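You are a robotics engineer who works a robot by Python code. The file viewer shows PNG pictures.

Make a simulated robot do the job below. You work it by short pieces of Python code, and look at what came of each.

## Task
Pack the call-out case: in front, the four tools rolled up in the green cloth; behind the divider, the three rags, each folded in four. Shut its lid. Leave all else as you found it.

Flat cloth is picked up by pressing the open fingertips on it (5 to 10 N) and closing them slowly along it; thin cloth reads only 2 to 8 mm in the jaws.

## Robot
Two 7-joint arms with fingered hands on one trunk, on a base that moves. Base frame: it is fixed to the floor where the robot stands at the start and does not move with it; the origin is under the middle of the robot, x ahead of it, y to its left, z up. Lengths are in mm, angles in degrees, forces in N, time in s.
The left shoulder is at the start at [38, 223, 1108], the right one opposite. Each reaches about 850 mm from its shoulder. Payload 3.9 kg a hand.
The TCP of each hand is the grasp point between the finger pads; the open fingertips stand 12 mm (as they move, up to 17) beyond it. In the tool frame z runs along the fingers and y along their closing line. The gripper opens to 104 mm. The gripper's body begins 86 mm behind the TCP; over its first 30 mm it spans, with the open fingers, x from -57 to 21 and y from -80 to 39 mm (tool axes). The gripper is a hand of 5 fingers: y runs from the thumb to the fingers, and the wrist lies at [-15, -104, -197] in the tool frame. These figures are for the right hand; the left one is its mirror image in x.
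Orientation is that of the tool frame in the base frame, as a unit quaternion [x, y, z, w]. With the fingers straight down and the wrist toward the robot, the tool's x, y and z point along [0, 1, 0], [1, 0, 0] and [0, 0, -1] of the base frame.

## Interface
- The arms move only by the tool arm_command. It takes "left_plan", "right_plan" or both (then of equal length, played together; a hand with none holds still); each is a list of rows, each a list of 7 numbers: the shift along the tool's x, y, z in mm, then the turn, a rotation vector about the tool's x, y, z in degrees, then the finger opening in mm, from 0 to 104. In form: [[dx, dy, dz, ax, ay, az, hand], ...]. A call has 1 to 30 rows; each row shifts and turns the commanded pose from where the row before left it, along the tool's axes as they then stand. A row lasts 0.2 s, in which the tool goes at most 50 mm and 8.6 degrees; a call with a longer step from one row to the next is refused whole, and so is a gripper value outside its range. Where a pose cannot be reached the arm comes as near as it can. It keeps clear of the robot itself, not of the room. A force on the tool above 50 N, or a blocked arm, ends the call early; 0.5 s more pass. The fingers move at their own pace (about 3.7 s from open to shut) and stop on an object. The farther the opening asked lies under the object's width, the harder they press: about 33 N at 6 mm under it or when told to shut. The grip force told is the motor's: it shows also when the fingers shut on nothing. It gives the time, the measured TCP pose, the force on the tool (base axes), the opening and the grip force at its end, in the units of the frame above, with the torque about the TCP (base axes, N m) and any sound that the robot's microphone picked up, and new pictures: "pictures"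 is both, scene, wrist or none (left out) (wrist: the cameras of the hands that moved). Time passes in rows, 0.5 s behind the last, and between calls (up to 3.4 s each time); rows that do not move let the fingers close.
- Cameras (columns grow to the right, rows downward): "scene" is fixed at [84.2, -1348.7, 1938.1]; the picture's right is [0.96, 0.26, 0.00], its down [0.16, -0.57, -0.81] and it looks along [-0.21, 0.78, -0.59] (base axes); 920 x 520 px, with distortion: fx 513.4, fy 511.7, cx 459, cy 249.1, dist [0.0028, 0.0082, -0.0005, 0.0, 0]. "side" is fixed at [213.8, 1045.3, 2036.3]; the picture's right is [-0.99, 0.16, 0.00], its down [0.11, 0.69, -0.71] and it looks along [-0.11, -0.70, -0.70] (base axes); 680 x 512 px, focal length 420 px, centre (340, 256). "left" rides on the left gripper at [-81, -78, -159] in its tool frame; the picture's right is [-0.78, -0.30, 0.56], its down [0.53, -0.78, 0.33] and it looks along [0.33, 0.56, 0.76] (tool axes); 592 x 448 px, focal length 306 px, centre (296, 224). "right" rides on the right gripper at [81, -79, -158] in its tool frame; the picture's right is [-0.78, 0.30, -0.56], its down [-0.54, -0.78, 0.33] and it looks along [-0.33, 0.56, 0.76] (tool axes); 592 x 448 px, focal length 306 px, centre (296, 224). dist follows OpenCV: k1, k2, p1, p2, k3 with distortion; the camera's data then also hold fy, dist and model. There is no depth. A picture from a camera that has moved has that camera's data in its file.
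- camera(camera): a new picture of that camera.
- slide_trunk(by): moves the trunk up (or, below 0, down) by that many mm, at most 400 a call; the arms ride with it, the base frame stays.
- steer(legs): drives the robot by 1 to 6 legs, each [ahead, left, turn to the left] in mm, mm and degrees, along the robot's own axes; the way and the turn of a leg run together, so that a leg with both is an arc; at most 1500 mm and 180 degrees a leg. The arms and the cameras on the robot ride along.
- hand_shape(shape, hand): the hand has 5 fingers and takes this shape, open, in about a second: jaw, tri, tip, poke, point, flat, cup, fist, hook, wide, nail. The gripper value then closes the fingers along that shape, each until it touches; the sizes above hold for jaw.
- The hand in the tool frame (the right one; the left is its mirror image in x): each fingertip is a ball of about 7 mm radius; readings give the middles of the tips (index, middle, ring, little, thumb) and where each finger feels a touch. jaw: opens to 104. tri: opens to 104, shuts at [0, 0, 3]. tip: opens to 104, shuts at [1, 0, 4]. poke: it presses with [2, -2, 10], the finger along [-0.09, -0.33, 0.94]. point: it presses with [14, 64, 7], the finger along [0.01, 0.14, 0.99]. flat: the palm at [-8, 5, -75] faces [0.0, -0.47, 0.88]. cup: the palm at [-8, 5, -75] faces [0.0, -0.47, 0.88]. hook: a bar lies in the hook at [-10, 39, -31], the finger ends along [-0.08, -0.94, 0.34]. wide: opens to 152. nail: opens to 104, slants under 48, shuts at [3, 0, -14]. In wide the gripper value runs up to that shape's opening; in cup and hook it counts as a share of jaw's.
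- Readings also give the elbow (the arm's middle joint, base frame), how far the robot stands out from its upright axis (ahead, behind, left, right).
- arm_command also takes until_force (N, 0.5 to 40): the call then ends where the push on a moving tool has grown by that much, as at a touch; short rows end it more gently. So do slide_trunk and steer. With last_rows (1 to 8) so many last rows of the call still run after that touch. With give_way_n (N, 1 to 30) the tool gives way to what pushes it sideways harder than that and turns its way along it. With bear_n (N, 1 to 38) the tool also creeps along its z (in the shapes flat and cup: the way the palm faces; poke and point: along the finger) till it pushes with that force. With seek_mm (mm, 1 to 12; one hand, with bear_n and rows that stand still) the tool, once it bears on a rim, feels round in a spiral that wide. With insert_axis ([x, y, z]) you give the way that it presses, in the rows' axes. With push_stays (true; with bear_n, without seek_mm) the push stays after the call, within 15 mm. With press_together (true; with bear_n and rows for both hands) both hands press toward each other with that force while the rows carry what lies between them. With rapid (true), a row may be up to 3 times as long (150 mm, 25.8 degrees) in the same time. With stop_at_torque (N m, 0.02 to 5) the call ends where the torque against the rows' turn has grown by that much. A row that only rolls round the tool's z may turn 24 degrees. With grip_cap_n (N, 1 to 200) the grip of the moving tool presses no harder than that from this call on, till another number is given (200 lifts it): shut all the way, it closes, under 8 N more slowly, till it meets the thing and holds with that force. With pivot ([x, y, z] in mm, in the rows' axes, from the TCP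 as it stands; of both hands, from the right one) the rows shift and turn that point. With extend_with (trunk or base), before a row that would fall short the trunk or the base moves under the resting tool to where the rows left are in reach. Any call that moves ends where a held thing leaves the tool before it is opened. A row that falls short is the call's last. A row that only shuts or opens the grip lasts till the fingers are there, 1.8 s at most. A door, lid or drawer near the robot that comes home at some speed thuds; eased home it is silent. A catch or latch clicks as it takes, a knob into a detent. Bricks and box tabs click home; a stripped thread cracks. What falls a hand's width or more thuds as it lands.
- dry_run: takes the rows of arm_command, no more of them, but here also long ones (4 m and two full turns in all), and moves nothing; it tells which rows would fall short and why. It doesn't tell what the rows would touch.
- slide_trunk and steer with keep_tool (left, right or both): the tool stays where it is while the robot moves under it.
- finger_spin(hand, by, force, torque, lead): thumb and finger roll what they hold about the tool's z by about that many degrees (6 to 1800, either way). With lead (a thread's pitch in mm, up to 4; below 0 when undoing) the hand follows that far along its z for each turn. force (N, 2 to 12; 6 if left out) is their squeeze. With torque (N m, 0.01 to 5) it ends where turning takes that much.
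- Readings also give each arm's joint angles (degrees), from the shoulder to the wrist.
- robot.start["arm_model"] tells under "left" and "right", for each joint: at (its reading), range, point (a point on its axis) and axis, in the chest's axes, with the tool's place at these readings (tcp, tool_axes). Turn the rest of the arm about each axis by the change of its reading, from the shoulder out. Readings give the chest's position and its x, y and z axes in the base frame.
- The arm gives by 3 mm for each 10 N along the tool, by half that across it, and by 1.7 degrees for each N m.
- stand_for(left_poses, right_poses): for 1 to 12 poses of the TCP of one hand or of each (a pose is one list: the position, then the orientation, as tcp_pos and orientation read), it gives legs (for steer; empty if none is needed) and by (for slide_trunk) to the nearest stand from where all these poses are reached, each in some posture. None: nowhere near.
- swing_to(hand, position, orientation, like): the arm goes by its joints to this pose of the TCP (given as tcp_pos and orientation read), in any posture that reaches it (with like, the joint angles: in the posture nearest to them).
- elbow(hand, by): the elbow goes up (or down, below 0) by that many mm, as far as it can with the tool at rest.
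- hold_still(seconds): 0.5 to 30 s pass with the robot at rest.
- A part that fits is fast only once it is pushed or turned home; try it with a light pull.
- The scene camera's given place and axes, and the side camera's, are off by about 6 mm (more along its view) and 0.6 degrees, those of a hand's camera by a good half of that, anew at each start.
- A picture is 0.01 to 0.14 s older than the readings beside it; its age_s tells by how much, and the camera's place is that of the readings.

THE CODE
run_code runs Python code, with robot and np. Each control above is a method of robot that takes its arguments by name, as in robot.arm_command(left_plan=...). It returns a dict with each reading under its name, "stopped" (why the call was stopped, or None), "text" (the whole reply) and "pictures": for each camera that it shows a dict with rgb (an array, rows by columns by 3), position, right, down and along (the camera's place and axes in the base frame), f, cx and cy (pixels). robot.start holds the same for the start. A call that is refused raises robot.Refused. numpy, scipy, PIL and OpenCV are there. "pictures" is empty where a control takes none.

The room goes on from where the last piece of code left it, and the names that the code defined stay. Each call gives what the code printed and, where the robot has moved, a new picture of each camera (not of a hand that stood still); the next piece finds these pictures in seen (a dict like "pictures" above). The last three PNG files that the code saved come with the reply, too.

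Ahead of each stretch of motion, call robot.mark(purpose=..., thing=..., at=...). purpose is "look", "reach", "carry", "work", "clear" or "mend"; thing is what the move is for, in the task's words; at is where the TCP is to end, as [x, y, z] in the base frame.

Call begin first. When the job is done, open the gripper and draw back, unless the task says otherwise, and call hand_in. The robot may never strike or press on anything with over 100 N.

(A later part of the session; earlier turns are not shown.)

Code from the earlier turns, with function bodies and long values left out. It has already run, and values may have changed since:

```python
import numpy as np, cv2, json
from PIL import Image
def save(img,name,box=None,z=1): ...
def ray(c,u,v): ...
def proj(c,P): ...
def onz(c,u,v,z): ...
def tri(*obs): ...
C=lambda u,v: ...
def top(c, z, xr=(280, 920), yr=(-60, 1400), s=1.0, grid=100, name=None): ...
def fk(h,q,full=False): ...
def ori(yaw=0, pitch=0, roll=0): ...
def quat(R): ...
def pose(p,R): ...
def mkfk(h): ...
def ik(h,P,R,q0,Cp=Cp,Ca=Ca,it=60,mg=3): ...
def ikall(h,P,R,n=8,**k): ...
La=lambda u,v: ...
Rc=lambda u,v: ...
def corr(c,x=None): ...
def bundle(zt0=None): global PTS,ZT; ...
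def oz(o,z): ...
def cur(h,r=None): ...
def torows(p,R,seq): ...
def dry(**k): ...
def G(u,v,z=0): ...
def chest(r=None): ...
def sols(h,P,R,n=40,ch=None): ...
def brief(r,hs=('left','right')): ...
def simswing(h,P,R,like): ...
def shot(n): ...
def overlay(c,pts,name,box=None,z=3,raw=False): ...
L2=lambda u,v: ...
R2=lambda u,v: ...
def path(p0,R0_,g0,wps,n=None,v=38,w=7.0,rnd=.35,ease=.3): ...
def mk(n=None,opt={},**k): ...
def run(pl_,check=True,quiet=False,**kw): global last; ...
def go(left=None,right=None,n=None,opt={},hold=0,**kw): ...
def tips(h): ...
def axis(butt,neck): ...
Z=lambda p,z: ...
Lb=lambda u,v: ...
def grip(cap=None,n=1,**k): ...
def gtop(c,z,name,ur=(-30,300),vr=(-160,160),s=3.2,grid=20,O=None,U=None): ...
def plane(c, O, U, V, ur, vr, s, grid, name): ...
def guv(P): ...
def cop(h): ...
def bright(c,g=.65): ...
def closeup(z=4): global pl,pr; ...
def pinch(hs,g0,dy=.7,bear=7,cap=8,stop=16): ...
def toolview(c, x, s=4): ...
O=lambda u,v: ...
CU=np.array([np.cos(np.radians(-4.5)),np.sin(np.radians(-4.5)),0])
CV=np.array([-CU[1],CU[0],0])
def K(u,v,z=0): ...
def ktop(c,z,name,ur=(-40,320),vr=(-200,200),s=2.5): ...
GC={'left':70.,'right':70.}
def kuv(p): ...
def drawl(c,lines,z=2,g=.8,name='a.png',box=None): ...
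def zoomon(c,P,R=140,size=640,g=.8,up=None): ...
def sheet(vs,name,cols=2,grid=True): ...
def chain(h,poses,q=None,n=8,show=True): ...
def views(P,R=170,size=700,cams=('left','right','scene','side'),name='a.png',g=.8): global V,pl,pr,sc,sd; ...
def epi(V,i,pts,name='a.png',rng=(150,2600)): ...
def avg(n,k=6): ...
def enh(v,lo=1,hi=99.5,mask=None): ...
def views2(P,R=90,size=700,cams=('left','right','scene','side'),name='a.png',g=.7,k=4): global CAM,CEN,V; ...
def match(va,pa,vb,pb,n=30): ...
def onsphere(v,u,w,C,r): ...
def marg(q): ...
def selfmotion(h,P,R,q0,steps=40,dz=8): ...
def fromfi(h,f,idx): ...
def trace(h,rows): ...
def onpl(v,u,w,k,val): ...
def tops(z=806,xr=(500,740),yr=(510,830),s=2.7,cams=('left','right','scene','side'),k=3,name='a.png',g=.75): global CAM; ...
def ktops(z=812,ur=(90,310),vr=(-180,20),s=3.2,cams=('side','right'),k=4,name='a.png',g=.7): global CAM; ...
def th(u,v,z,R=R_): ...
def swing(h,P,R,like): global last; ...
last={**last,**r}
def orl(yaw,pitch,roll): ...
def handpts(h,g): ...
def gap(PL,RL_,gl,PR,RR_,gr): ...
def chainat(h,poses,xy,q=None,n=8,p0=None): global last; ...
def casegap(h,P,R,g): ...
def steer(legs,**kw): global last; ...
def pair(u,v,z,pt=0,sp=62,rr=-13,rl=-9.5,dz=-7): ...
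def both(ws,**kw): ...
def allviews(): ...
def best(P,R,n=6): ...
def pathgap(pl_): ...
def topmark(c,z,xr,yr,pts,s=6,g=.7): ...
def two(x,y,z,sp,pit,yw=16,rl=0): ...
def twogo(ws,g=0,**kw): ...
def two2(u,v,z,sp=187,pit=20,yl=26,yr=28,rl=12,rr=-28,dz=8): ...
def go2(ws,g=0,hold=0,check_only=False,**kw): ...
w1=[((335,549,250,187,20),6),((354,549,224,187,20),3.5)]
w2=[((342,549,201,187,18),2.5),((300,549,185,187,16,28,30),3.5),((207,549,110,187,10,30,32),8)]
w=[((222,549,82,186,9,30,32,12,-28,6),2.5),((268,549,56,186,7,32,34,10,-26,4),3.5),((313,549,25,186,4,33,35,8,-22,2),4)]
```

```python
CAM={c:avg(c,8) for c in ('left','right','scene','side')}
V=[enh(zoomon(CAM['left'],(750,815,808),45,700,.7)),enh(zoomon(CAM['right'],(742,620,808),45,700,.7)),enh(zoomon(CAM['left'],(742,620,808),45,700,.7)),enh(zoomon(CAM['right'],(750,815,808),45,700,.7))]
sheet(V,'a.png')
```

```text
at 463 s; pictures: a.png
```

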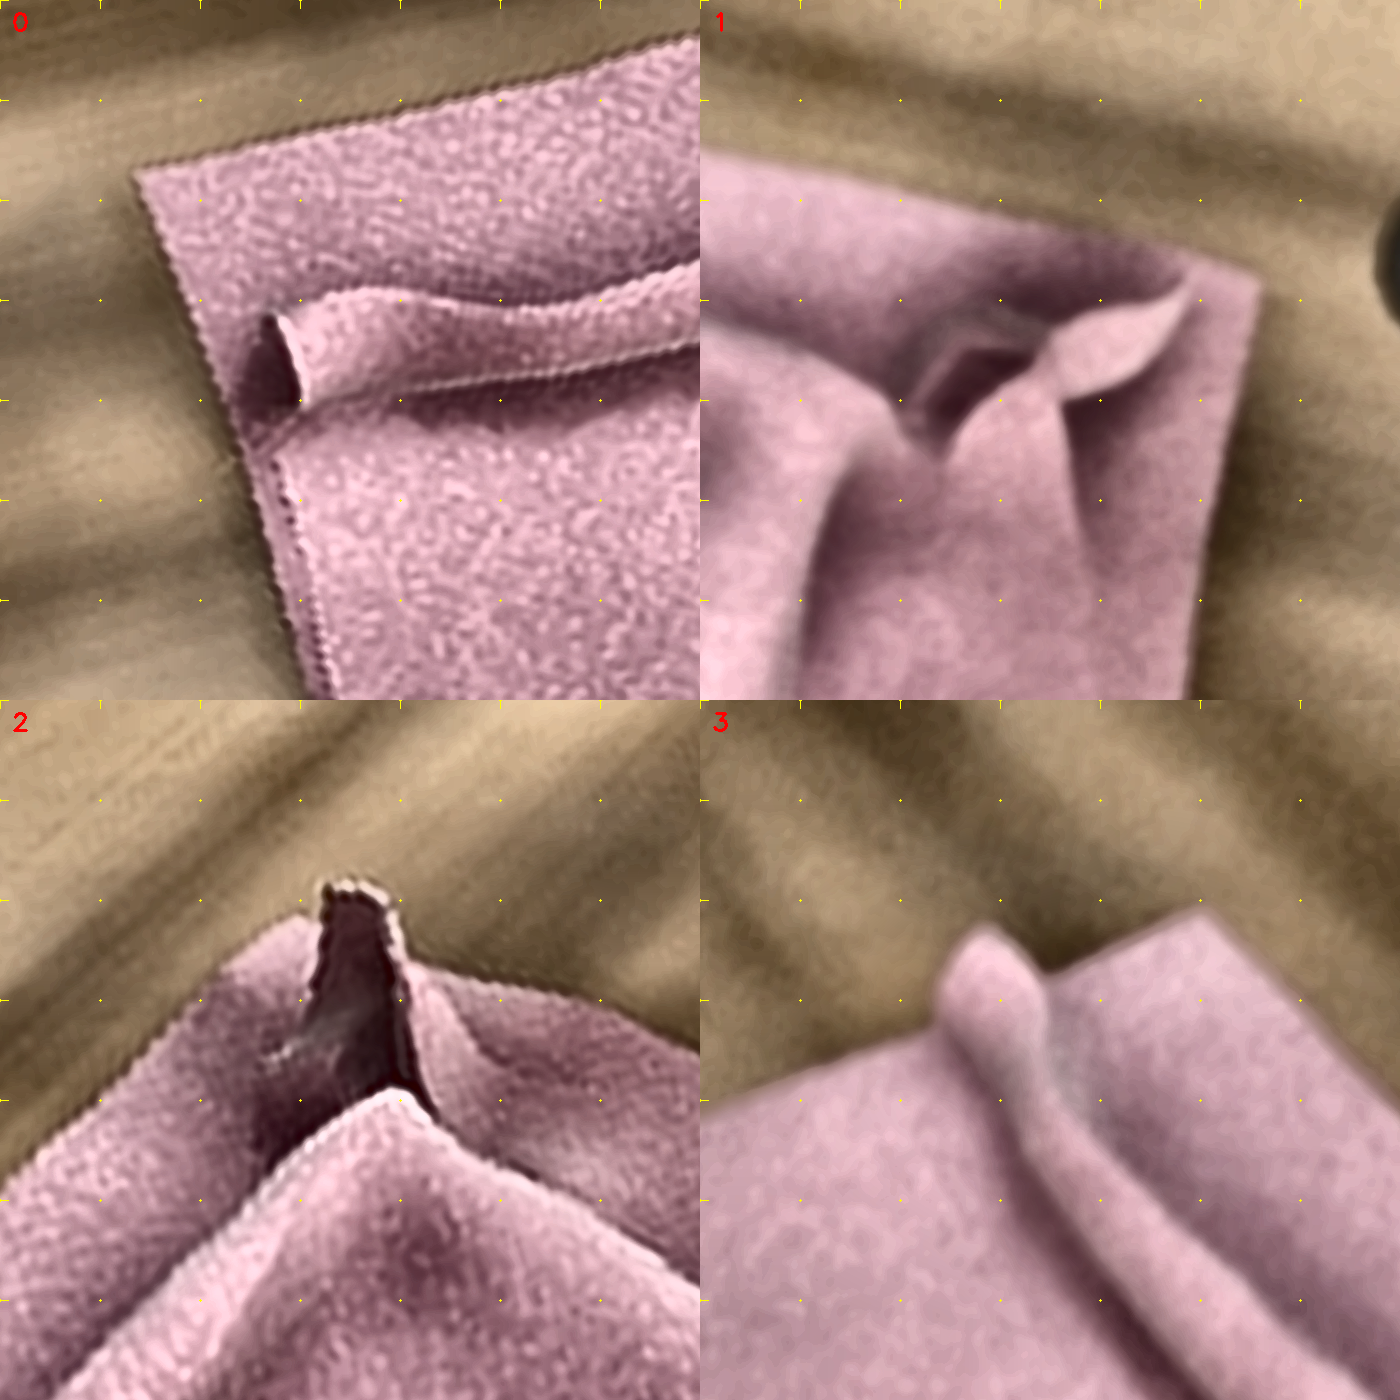

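```python
RLs,RRs=ori(-4.5-24,0.5,0),ori(-4.5+24,0.5,0)
vL,vR=628,492
WL=[(K(326,vL,55),RLs,12,6),(K(316,vL,33),RLs,12,2),(K(302,vL,22),RLs,12,2),(K(286,vL,16),RLs,12,2.5)]
WR=[(K(326,vR,55),RRs,12,6),(K(316,vR,33),RRs,12,2),(K(302,vR,22),RRs,12,2),(K(286,vR,16),RRs,12,2.5)]
for yw in (24,32,40):print(yw,gap(K(286,vL,16),ori(-4.5-yw,0,0),12,K(286,vR,16),ori(-4.5+yw,0,0),12))
```

```text
24 (np.float64(8.3), [-81.0, -79.0, -158.0], [81.0, -79.0, -158.0])
32 (np.float64(38.3), [-81.0, -79.0, -158.0], [81.0, -79.0, -158.0])
40 (np.float64(60.9), [-12.0, 27.0, -88.0], [12.0, 27.0, -88.0])
at 463 s; pictures: none, as the robot has not moved
```

```python
RLs,RRs=ori(-4.5-34,0.8,0),ori(-4.5+34,0.5,0)
vL,vR=626,490
def W_(v,R):return [(K(322,v,55),R,10,6),(K(312,v,34),R,10,2),(K(298,v,23),R,10,2),(K(281,v,17),R,10,2.5)]
pl_=mk(None,{},left=W_(vL,RLs),right=W_(vR,RRs));print(pathgap(pl_))
robot.mark(purpose='mend',thing='curled edge of the pink rag',at=K(281,558,16).tolist())
r=run(pl_)
tops(803,xr=(620,820),yr=(570,870),s=2.2,cams=('left','right'),name='b.png')
views2((735,715,808),R=140,size=700,cams=('left','right'))
```

```text
(7, 14, (np.float64(48.1), [-81.0, -79.0, -158.0], [81.0, -79.0, -158.0]))
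t 466.5 stopped None
left [718.7 797.2 817. ] z [0.01, -0.01, -1.0] y [0.78, -0.63, 0.02] F [-0.1, -0.3, -0.1] w 10.4 gf 0.0 q [59.0, 36.0, -90.0, 95.0, 37.0, -43.0, 42.0]
right [707.4 662.5 817.6] z [0.0, 0.01, -1.0] y [0.87, 0.5, 0.01] F [0.0, 0.3, 0.0] w 10.0 gf 0.1 q [79.0, 29.0, -117.0, 94.0, 34.0, -34.0, 67.0]
   left joints allow a turn about the tool's z of [20.0, -180.0]
   right joints allow a turn about the tool's z of [170.0, -20.0]
at 466 s; pictures: scene, right, left, side, b.png, a.png
```

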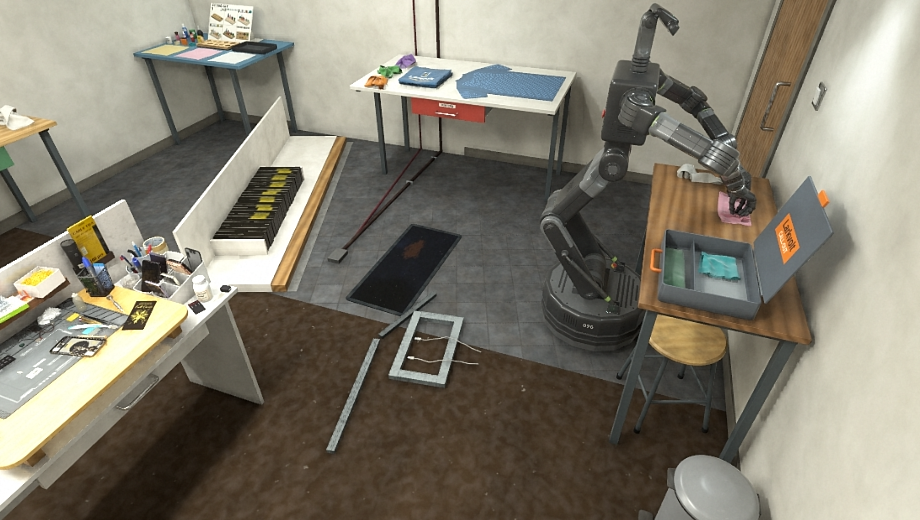

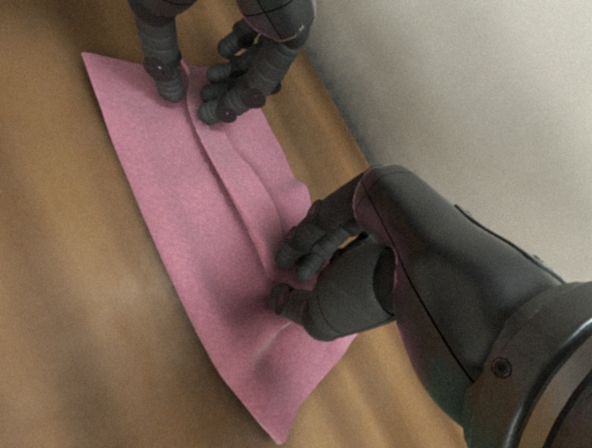

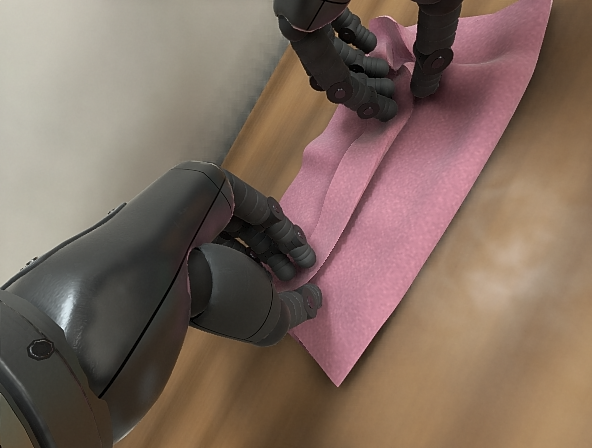

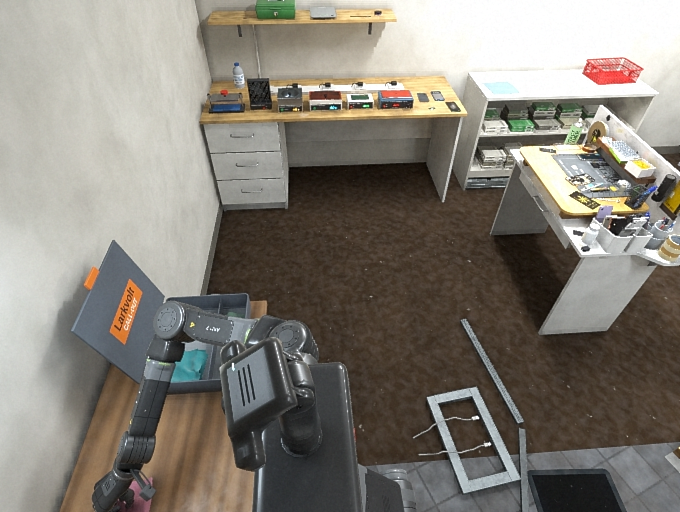

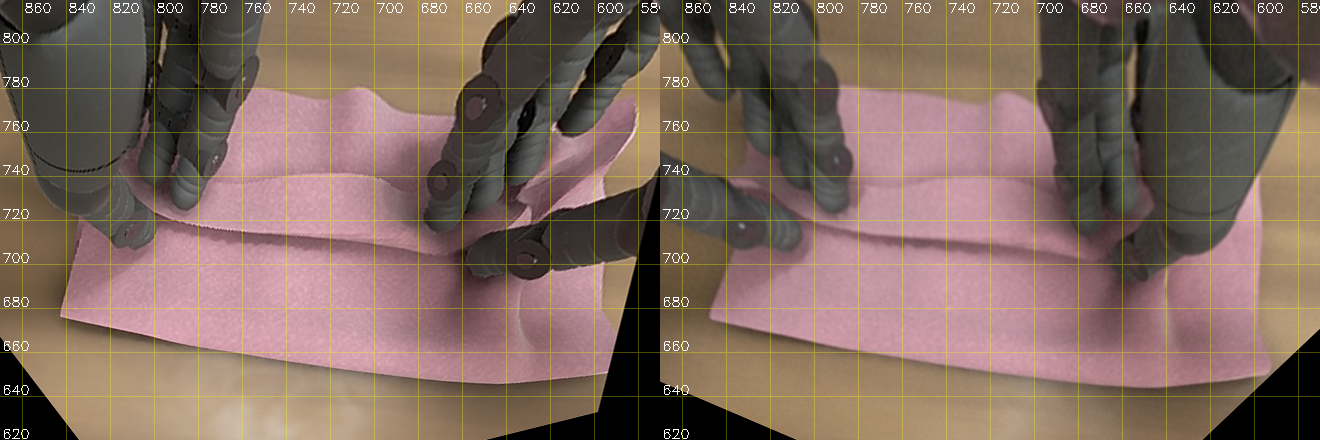

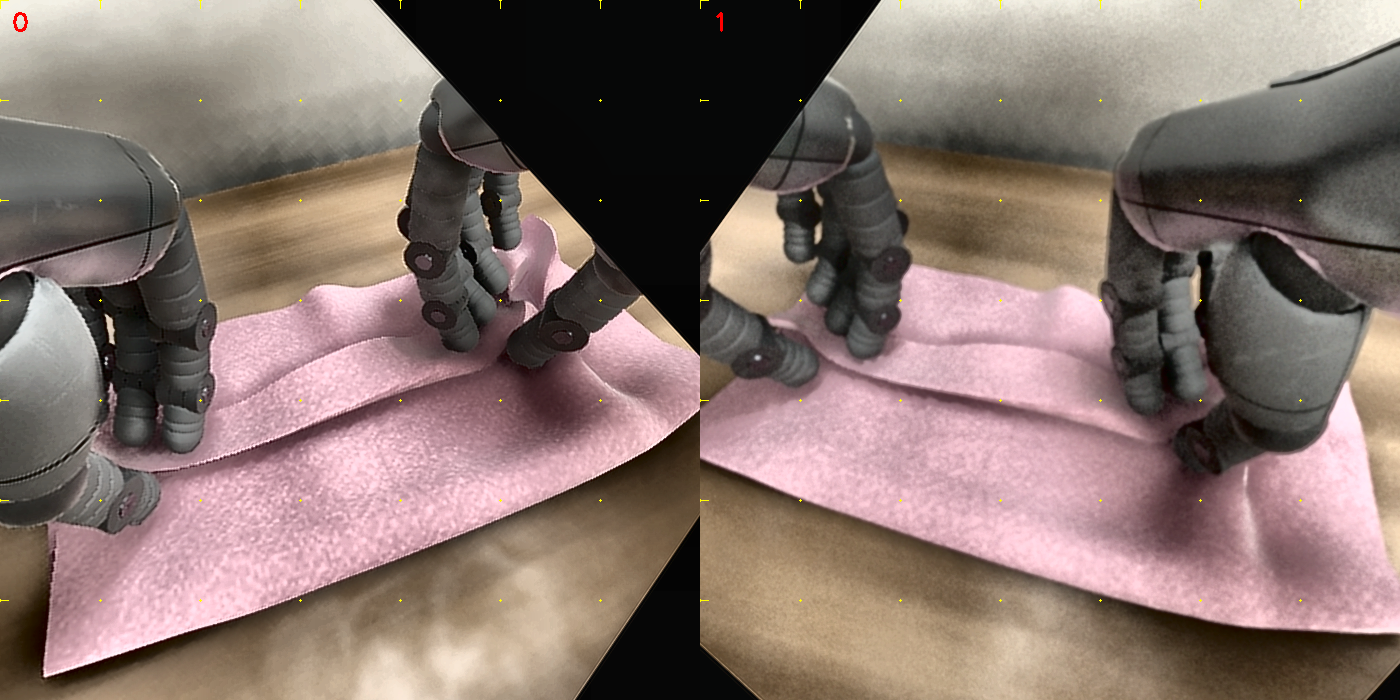

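```python
RL3,RR3=ori(-4.5-34,-8,0),ori(-4.5+34,-8,0)
robot.mark(purpose='mend',thing='edge of the pink rag',at=K(322,558,16).tolist())
r=go(left=[(K(283,vL,17),RL3,10)],right=[(K(283,vR,17),RR3,10)],n=2,quiet=True)
def drag(ds,n,bear=1.5,pre=2):
    pl_={}
    for h,d in ds.items():
        R=cur(h)[1];s=R.T@np.array(d,float)/n
        pl_[h]=[[0,0,0,0,0,0,GC[h]]]*pre+[[s[0],s[1],s[2],0,0,0,GC[h]]]*n
    return run(pl_,check=False,bear_n=bear)
r=drag(dict(left=CU*38+CV*1,right=CU*38-CV*3),6)
tops(803,xr=(620,820),yr=(570,870),s=2.2,cams=('left','right'),name='b.png')
views2((735,715,808),R=140,size=700,cams=('left','right'))
```

```text
t 469.5 stopped None
left [758.6 794.9 815.9] z [-0.11, 0.09, -0.99] y [0.77, -0.62, -0.14] F [-1.2, -1.1, 3.0] w 11.6 gf 0.0 q [65.0, 27.0, -91.0, 79.0, 56.0, -48.0, 27.0]
right [747.3 655.1 815. ] z [-0.12, -0.07, -0.99] y [0.86, 0.49, -0.14] F [-1.2, 0.9, 2.5] w 11.2 gf 0.0 q [84.0, 20.0, -124.0, 79.0, 66.0, -30.0, 46.0]
   left joints allow a turn about the tool's z of [70.0, -120.0]
   right joints allow a turn about the tool's z of [120.0, 0.0]
at 470 s; pictures: scene, right, left, side, b.png, a.png
```

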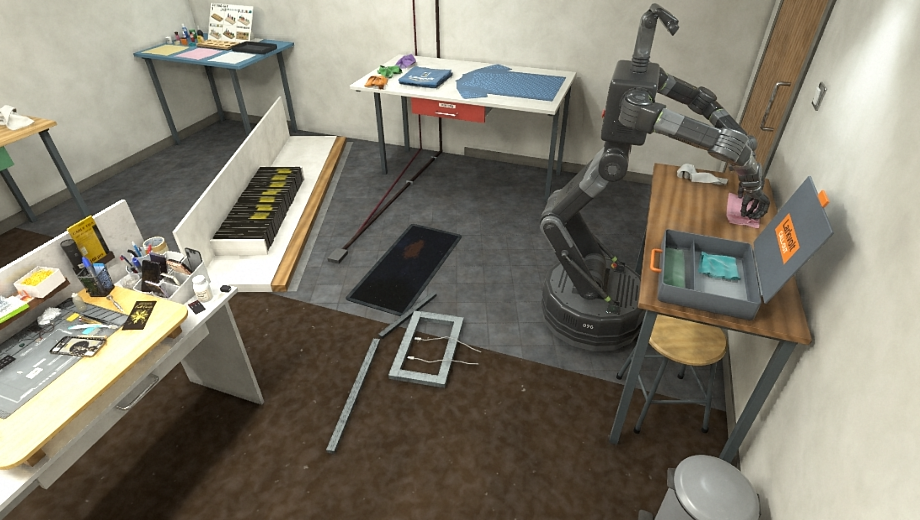

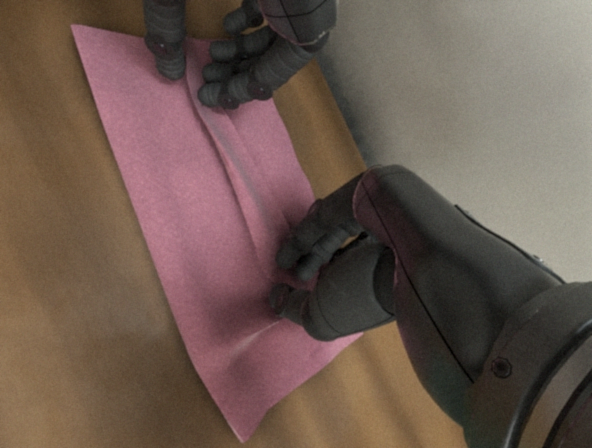

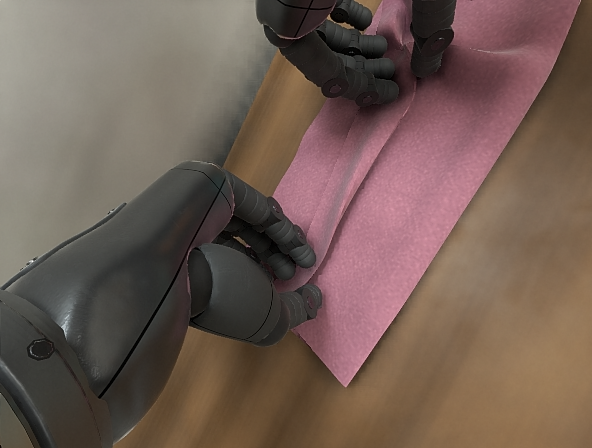

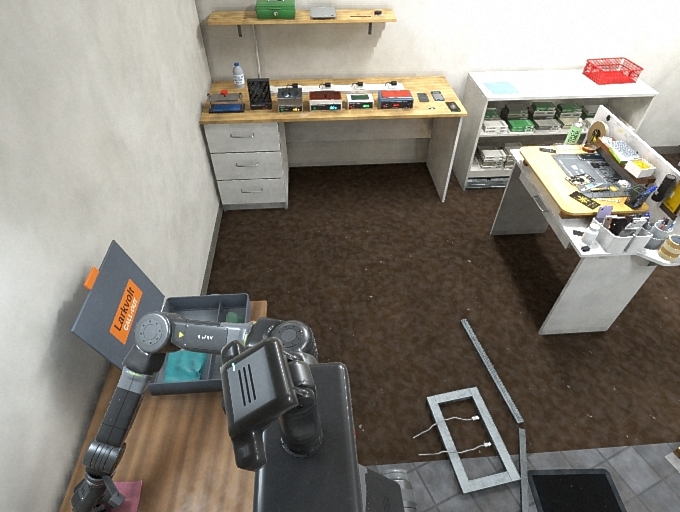

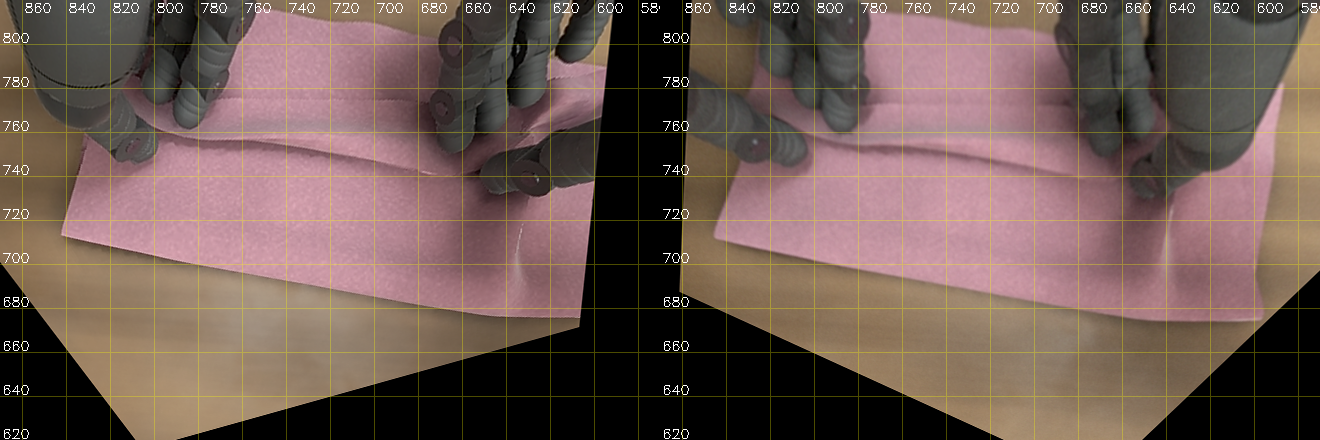

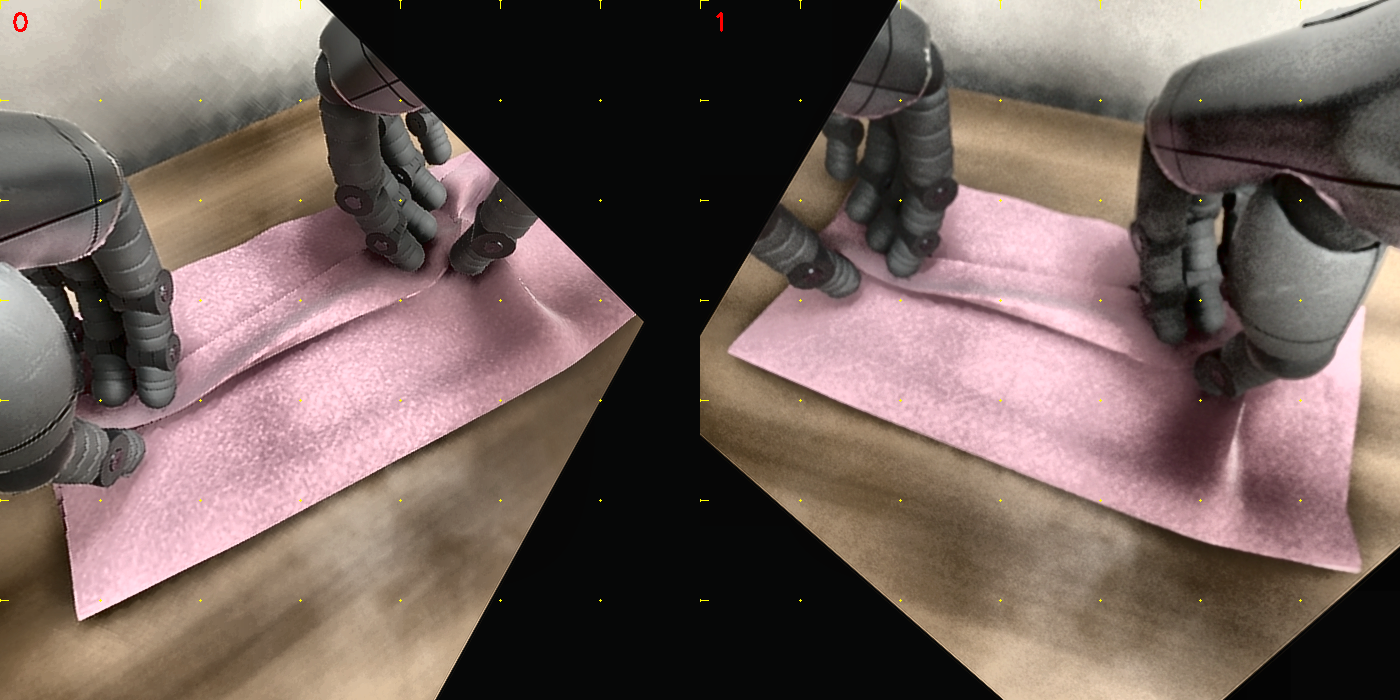

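```python
RL4,RR4=ori(-4.5-13,0.8,0),ori(-4.5+13,0.5,0)
WL=[(K(322,628,36),RL3,10,2),(K(318,648,62),RL4,14,4)];WR=[(K(322,486,36),RR3,10,2),(K(316,458,62),RR4,14,4)]
pl_=mk(None,{},left=WL,right=WR);print(pathgap(pl_))
r=run(pl_)
tops(803,xr=(660,860),yr=(570,870),s=2.2,cams=('left','right'),name='b.png')
V=[enh(zoomon(CAM['left'],(780,810,808),55,700,.7)),enh(zoomon(CAM['right'],(770,620,808),55,700,.7)),enh(zoomon(CAM['left'],(770,620,808),55,700,.7)),enh(zoomon(CAM['right'],(780,810,808),55,700,.7))]
sheet(V,'a.png')
```

```text
(6, 7, (np.float64(24.5), [-81.0, -79.0, -158.0], [81.0, -79.0, -158.0]))
t 472.0 stopped None
left [758.1 816.2 860.6] z [0.01, -0.0, -1.0] y [0.95, -0.3, 0.01] F [-0.4, -0.6, -0.1] w 13.6 gf 0.0 q [61.0, 34.0, -85.0, 95.0, 32.0, -59.0, 60.0]
right [740.8 626.2 860.7] z [0.01, -0.0, -1.0] y [0.99, 0.14, 0.01] F [0.1, 0.4, -0.4] w 15.2 gf 0.1 q [84.0, 30.0, -116.0, 96.0, 37.0, -49.0, 83.0]
   left joints allow a turn about the tool's z of [130.0, -140.0]
   right joints allow a turn about the tool's z of [140.0, -30.0]
at 472 s; pictures: scene, right, left, side, b.png, a.png
```

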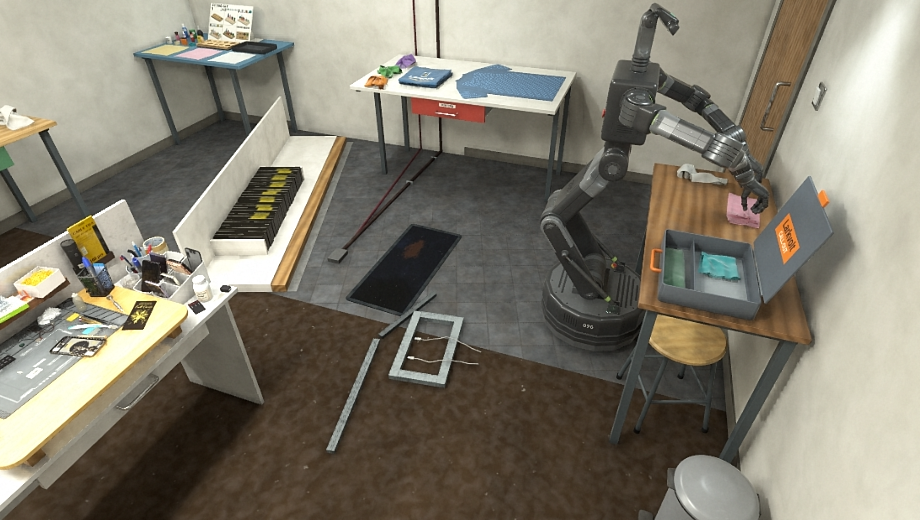

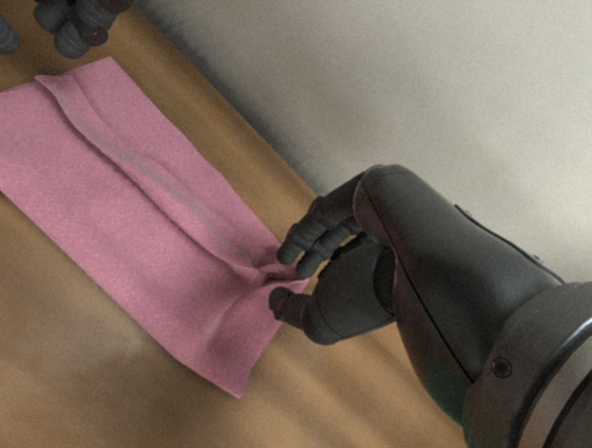

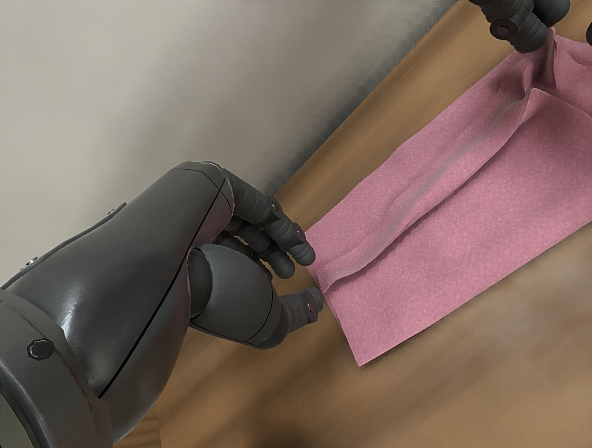

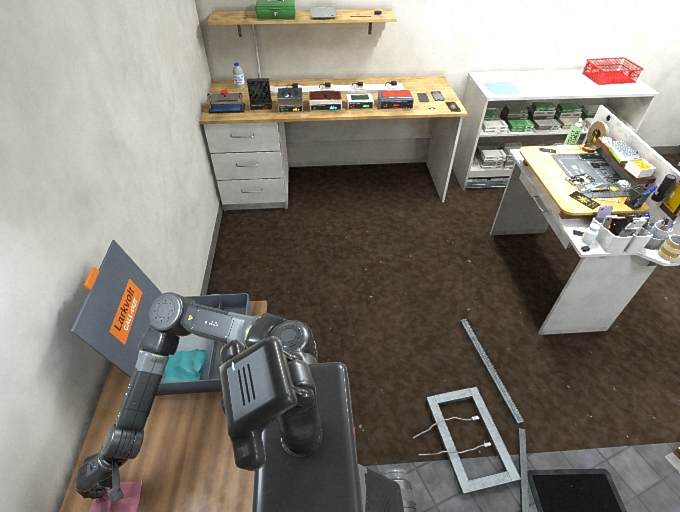

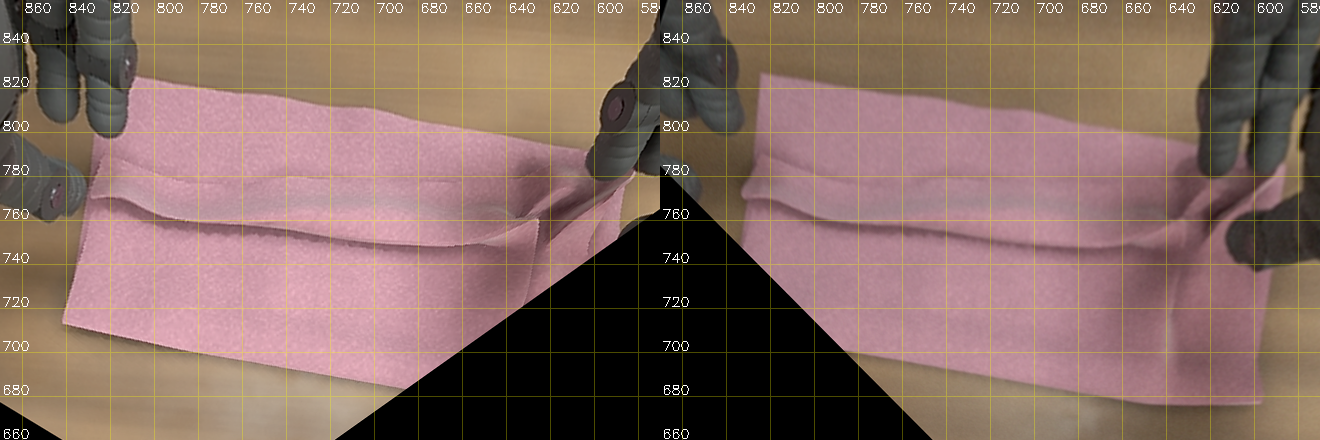

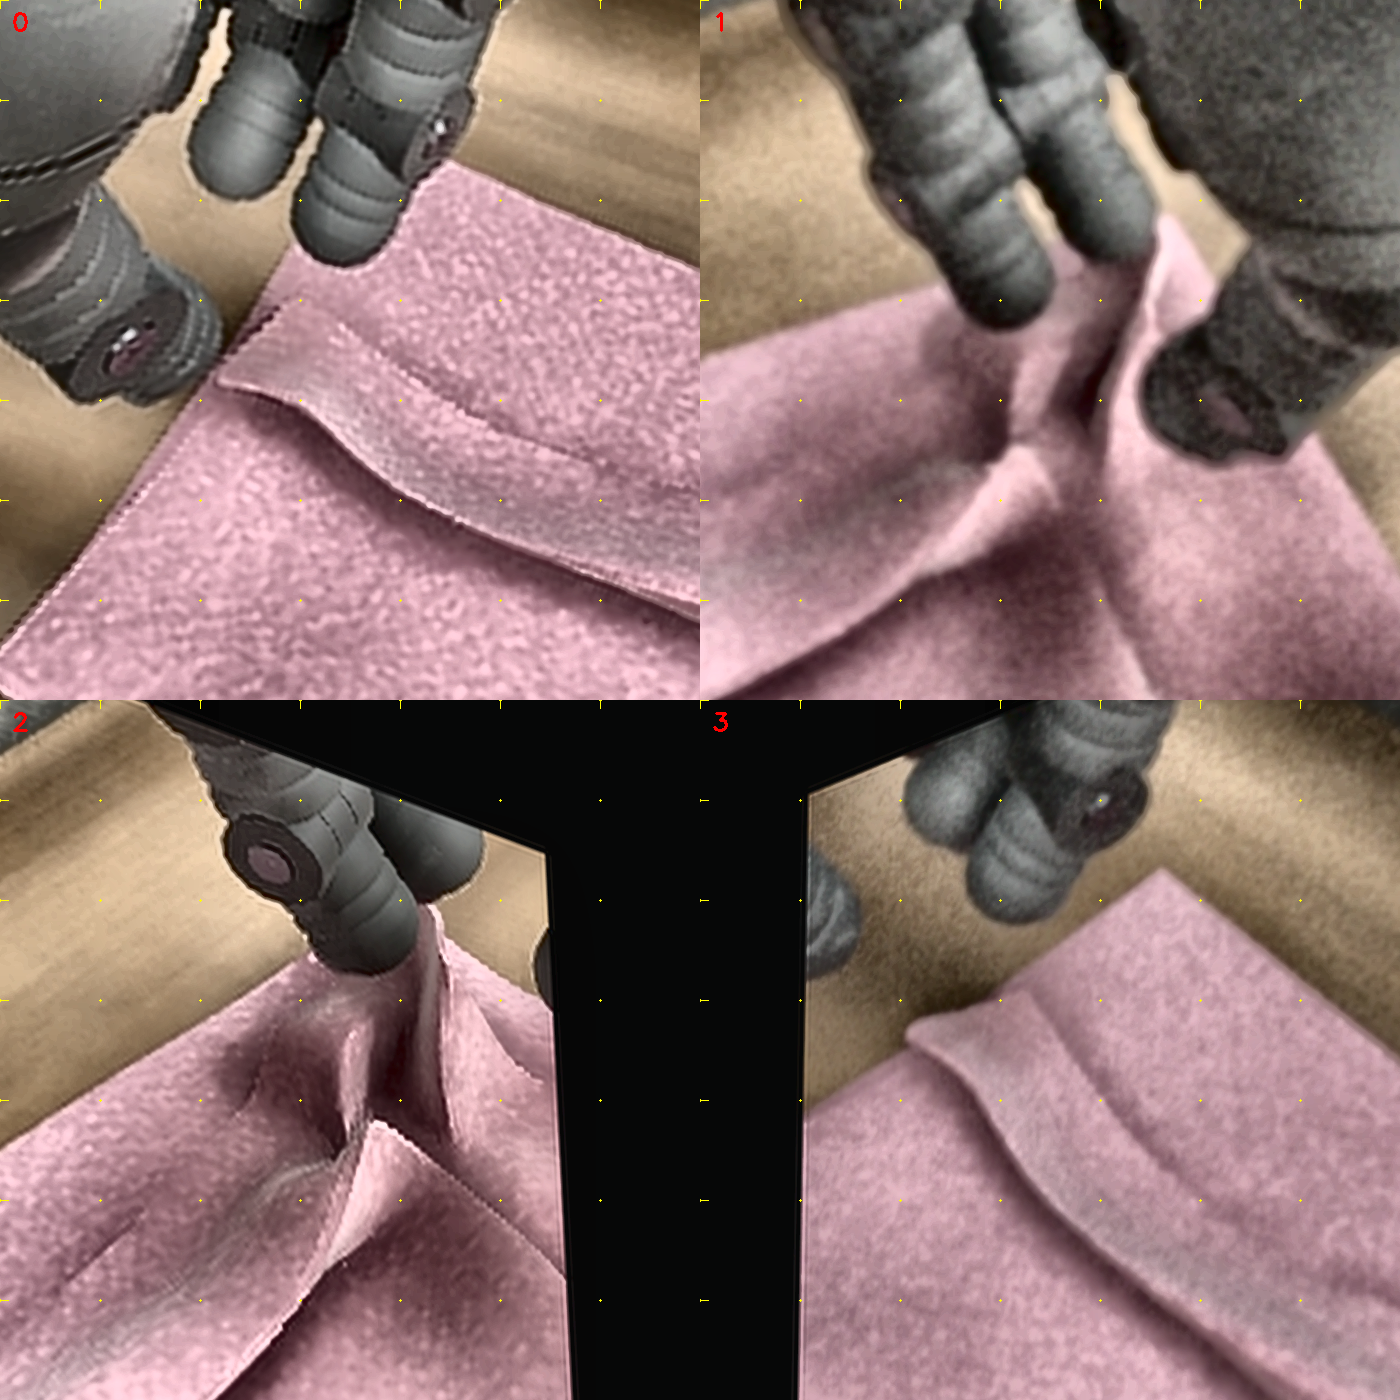

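```python
def spread(h,g0,g1,n=7,bear=3,side=0):
    d=(g1-g0)/n
    rows=[[0,0,0,0,0,0,g0]]*3+[[side/n,d/2,0,0,0,0,g0+d*(i+1)] for i in range(n)]+[[0,0,0,0,0,0,g1]]*2
    return run({h:rows},check=False,bear_n=bear)
RL5=ori(-4.5-8,1.5,0)
robot.mark(purpose='mend',thing='pleat of the pink rag',at=[785,808,815])
print(gap((765,810,817),RL5,14,*cur('right'),14))
r=go(left=[((765,811,835),RL5,14),((765,811,818),RL5,14)],opt=dict(v=14),quiet=True)
print(np.round(tips('left')))
r=spread('left',14,54)
print(np.round(tips('left')))
tops(803,xr=(660,860),yr=(570,870),s=2.2,cams=('left','right'),name='b.png')
```

```text
(np.float64(27.5), [-81.0, -79.0, -158.0], [81.0, -79.0, -158.0])
[[777. 802. 814.]
 [781. 819. 814.]
 [785. 836. 818.]
 [789. 849. 830.]
 [751. 814. 814.]]
t 476.2 stopped None
left [784.4 806.3 813.3] z [0.02, -0.01, -1.0] y [0.98, -0.21, 0.02] F [-1.2, -0.4, 2.5] w 55.6 gf 0.0 q [58.0, 28.0, -85.0, 83.0, 28.0, -55.0, 64.0]
   left joints allow a turn about the tool's z of [30.0, -110.0]
   left_mean force [-0.18, -0.64, 2.42]
   right_mean force [-0.08, 0.36, -0.49]
[[816. 793. 810.]
 [820. 810. 810.]
 [823. 826. 814.]
 [830. 840. 826.]
 [747. 815. 810.]]
at 476 s; pictures: scene, left, side, b.png
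```

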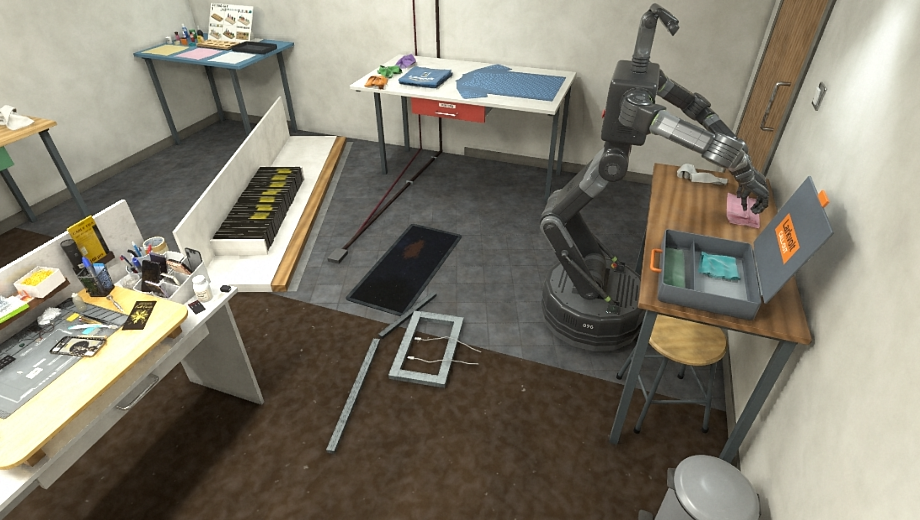

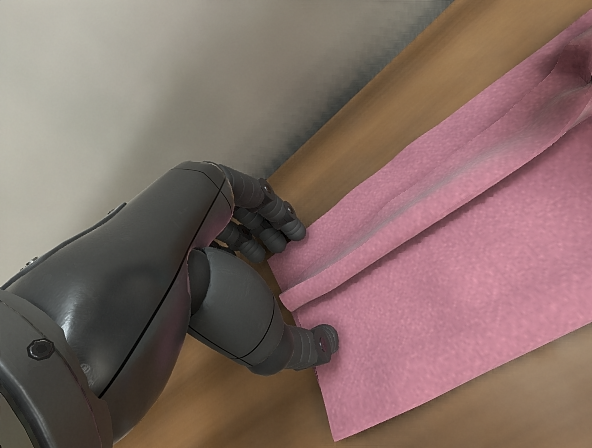

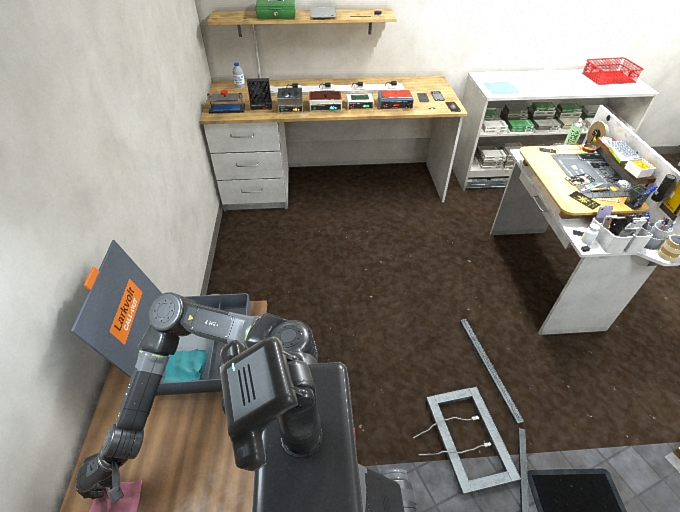

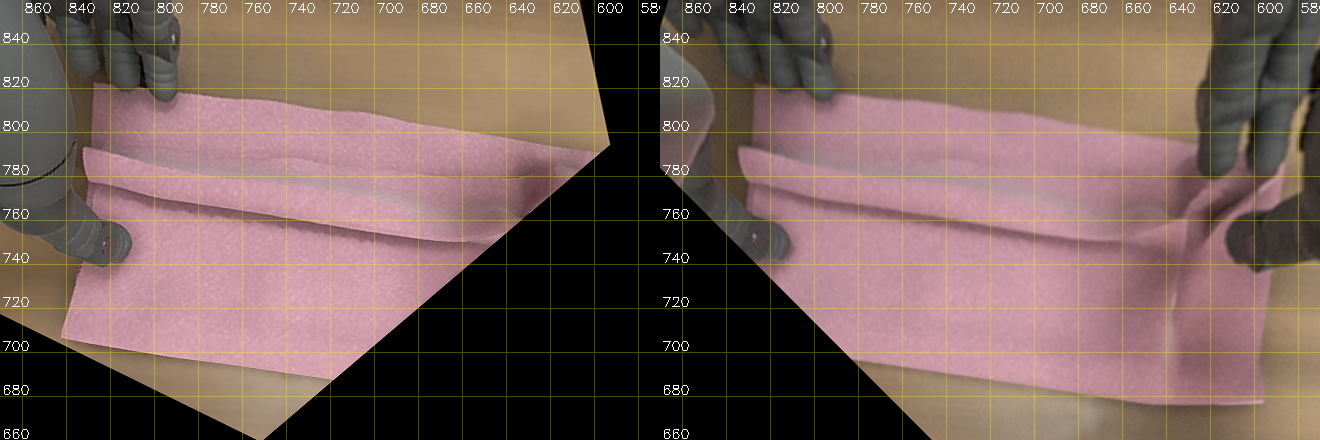

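```python
Rr=ori(83,0.5,0);Rl=ori(-97,1,0)
WR=[((725,650,880),ori(45,0,0),40),((707,712,850),Rr,46),((706,718,818),Rr,46),((655,722,850),ori(83,0,-16),0)]
chain('right',[w[:2] for w in WR],n=16)
WL=[((780,815,850),RL5,54),((760,880,900),ori(-50,3,0),48),((745,860,910),ori(-90,3,0),46),((738,712,818),Rl,46)]
chain('left',[w[:2] for w in WL],n=16)
print(last['right_elbow'],last['left_elbow'])
```

```text
right [725. 650. 880.] q [98.0, 26.0, -134.0, 93.0, 66.0, -15.0, 41.0] err 0.3 elbow [ 522.  381. 1273.] wrist [ 662.  566. 1077.]
right [707. 712. 850.] q [79.0, 22.0, -109.0, 76.0, 117.0, -36.0, -53.0] err 0.3 elbow [ 525.  402. 1177.] wrist [ 709.  605. 1046.]
right [706. 718. 818.] q [75.0, 20.0, -109.0, 71.0, 117.0, -35.0, -56.0] err 0.0 elbow [ 525.  415. 1155.] wrist [ 708.  611. 1014.]
right [655. 722. 850.] q [84.0, 26.0, -120.0, 101.0, 54.0, -21.0, 6.0] err 0.2 elbow [ 520.  380. 1204.] wrist [ 603.  623. 1044.]
left [780. 815. 850.] q [61.0, 31.0, -84.0, 90.0, 30.0, -59.0, 63.0] err 0.0 elbow [ 527. 1110. 1104.] wrist [ 676.  853. 1044.]
left [760. 880. 900.] q [72.0, 48.0, -92.0, 93.0, 75.0, -35.0, 2.0] err 0.3 elbow [ 499. 1192. 1172.] wrist [ 698.  977. 1091.]
left [745. 860. 910.] q [70.0, 40.0, -83.0, 77.0, 112.0, -57.0, -62.0] err 0.3 elbow [ 523. 1156. 1157.] wrist [ 760.  975. 1101.]
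left [738. 712. 818.] q [65.0, 14.0, -87.0, 55.0, 107.0, -52.0, -67.0] err 0.3 elbow [ 558. 1016. 1107.] wrist [ 766.  817. 1013.]
[509.0, 364.0, 1204.0] [525.0, 1094.0, 1087.0]
at 476 s; pictures: none, as the robot has not moved
```

```python
WR=[((725,655,885),ori(42,-12,-10),40,6),((708,712,862),ori(76,-6,0),46,5),((706,718,832),Rr,46,2.5)]
chain('right',[w[:2] for w in WR],n=16)
WL=[((782,812,845),RL5,54,2),((760,890,905),ori(-50,0,-4),48,6),((735,880,915),ori(-88,2,0),46,5.5)]
pl_=mk(None,{},left=WL,right=WR);print(pathgap(pl_))
robot.mark(purpose='reach',thing='middle of the pink rag',at=[706,718,818])
r=run(pl_)
print(np.round(tips('right')),last['right_elbow'])
CAM={c:avg(c,4) for c in ('left','right')}
Image.fromarray(np.vstack([topmark(CAM[c],803,(660,840),(570,870),tips('right'),s=3.5) for c in CAM])).save('a.png')
```

```text
right [725. 655. 885.] q [96.0, 20.0, -126.0, 91.0, 68.0, -39.0, 36.0] err 0.3 elbow [ 536.  411. 1265.] wrist [ 666.  629. 1099.]
right [708. 712. 862.] q [84.0, 20.0, -113.0, 79.0, 106.0, -36.0, -31.0] err 0.0 elbow [ 534.  413. 1201.] wrist [ 702.  628. 1069.]
right [706. 718. 832.] q [74.0, 22.0, -105.0, 73.0, 112.0, -37.0, -52.0] err 0.1 elbow [ 521.  408. 1154.] wrist [ 708.  611. 1028.]
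(1, 15, (np.float64(29.4), [-81.0, -79.0, -158.0], [81.0, -79.0, -158.0]))
t 479.7 stopped None
left [735.1 881.  914.1] z [0.01, -0.03, -1.0] y [0.03, -1.0, 0.03] F [-0.4, -0.6, -0.4] w 46.0 gf 0.1 q [69.0, 45.0, -82.0, 83.0, 109.0, -57.0, -59.0]
right [706.8 718.4 831.9] z [0.01, 0.01, -1.0] y [0.12, 0.99, 0.01] F [-0.5, 0.4, -0.4] w 45.6 gf 0.1 q [73.0, 22.0, -104.0, 74.0, 111.0, -38.0, -51.0]
   left joints allow a turn about the tool's z of [120.0, -200.0]
   right joints allow a turn about the tool's z of [10.0, -70.0]
[[705. 749. 828.]
 [721. 747. 828.]
 [738. 745. 833.]
 [752. 744. 845.]
 [703. 689. 829.]] [518.0, 406.0, 1152.0]
at 480 s; pictures: scene, right, left, side, a.png
```

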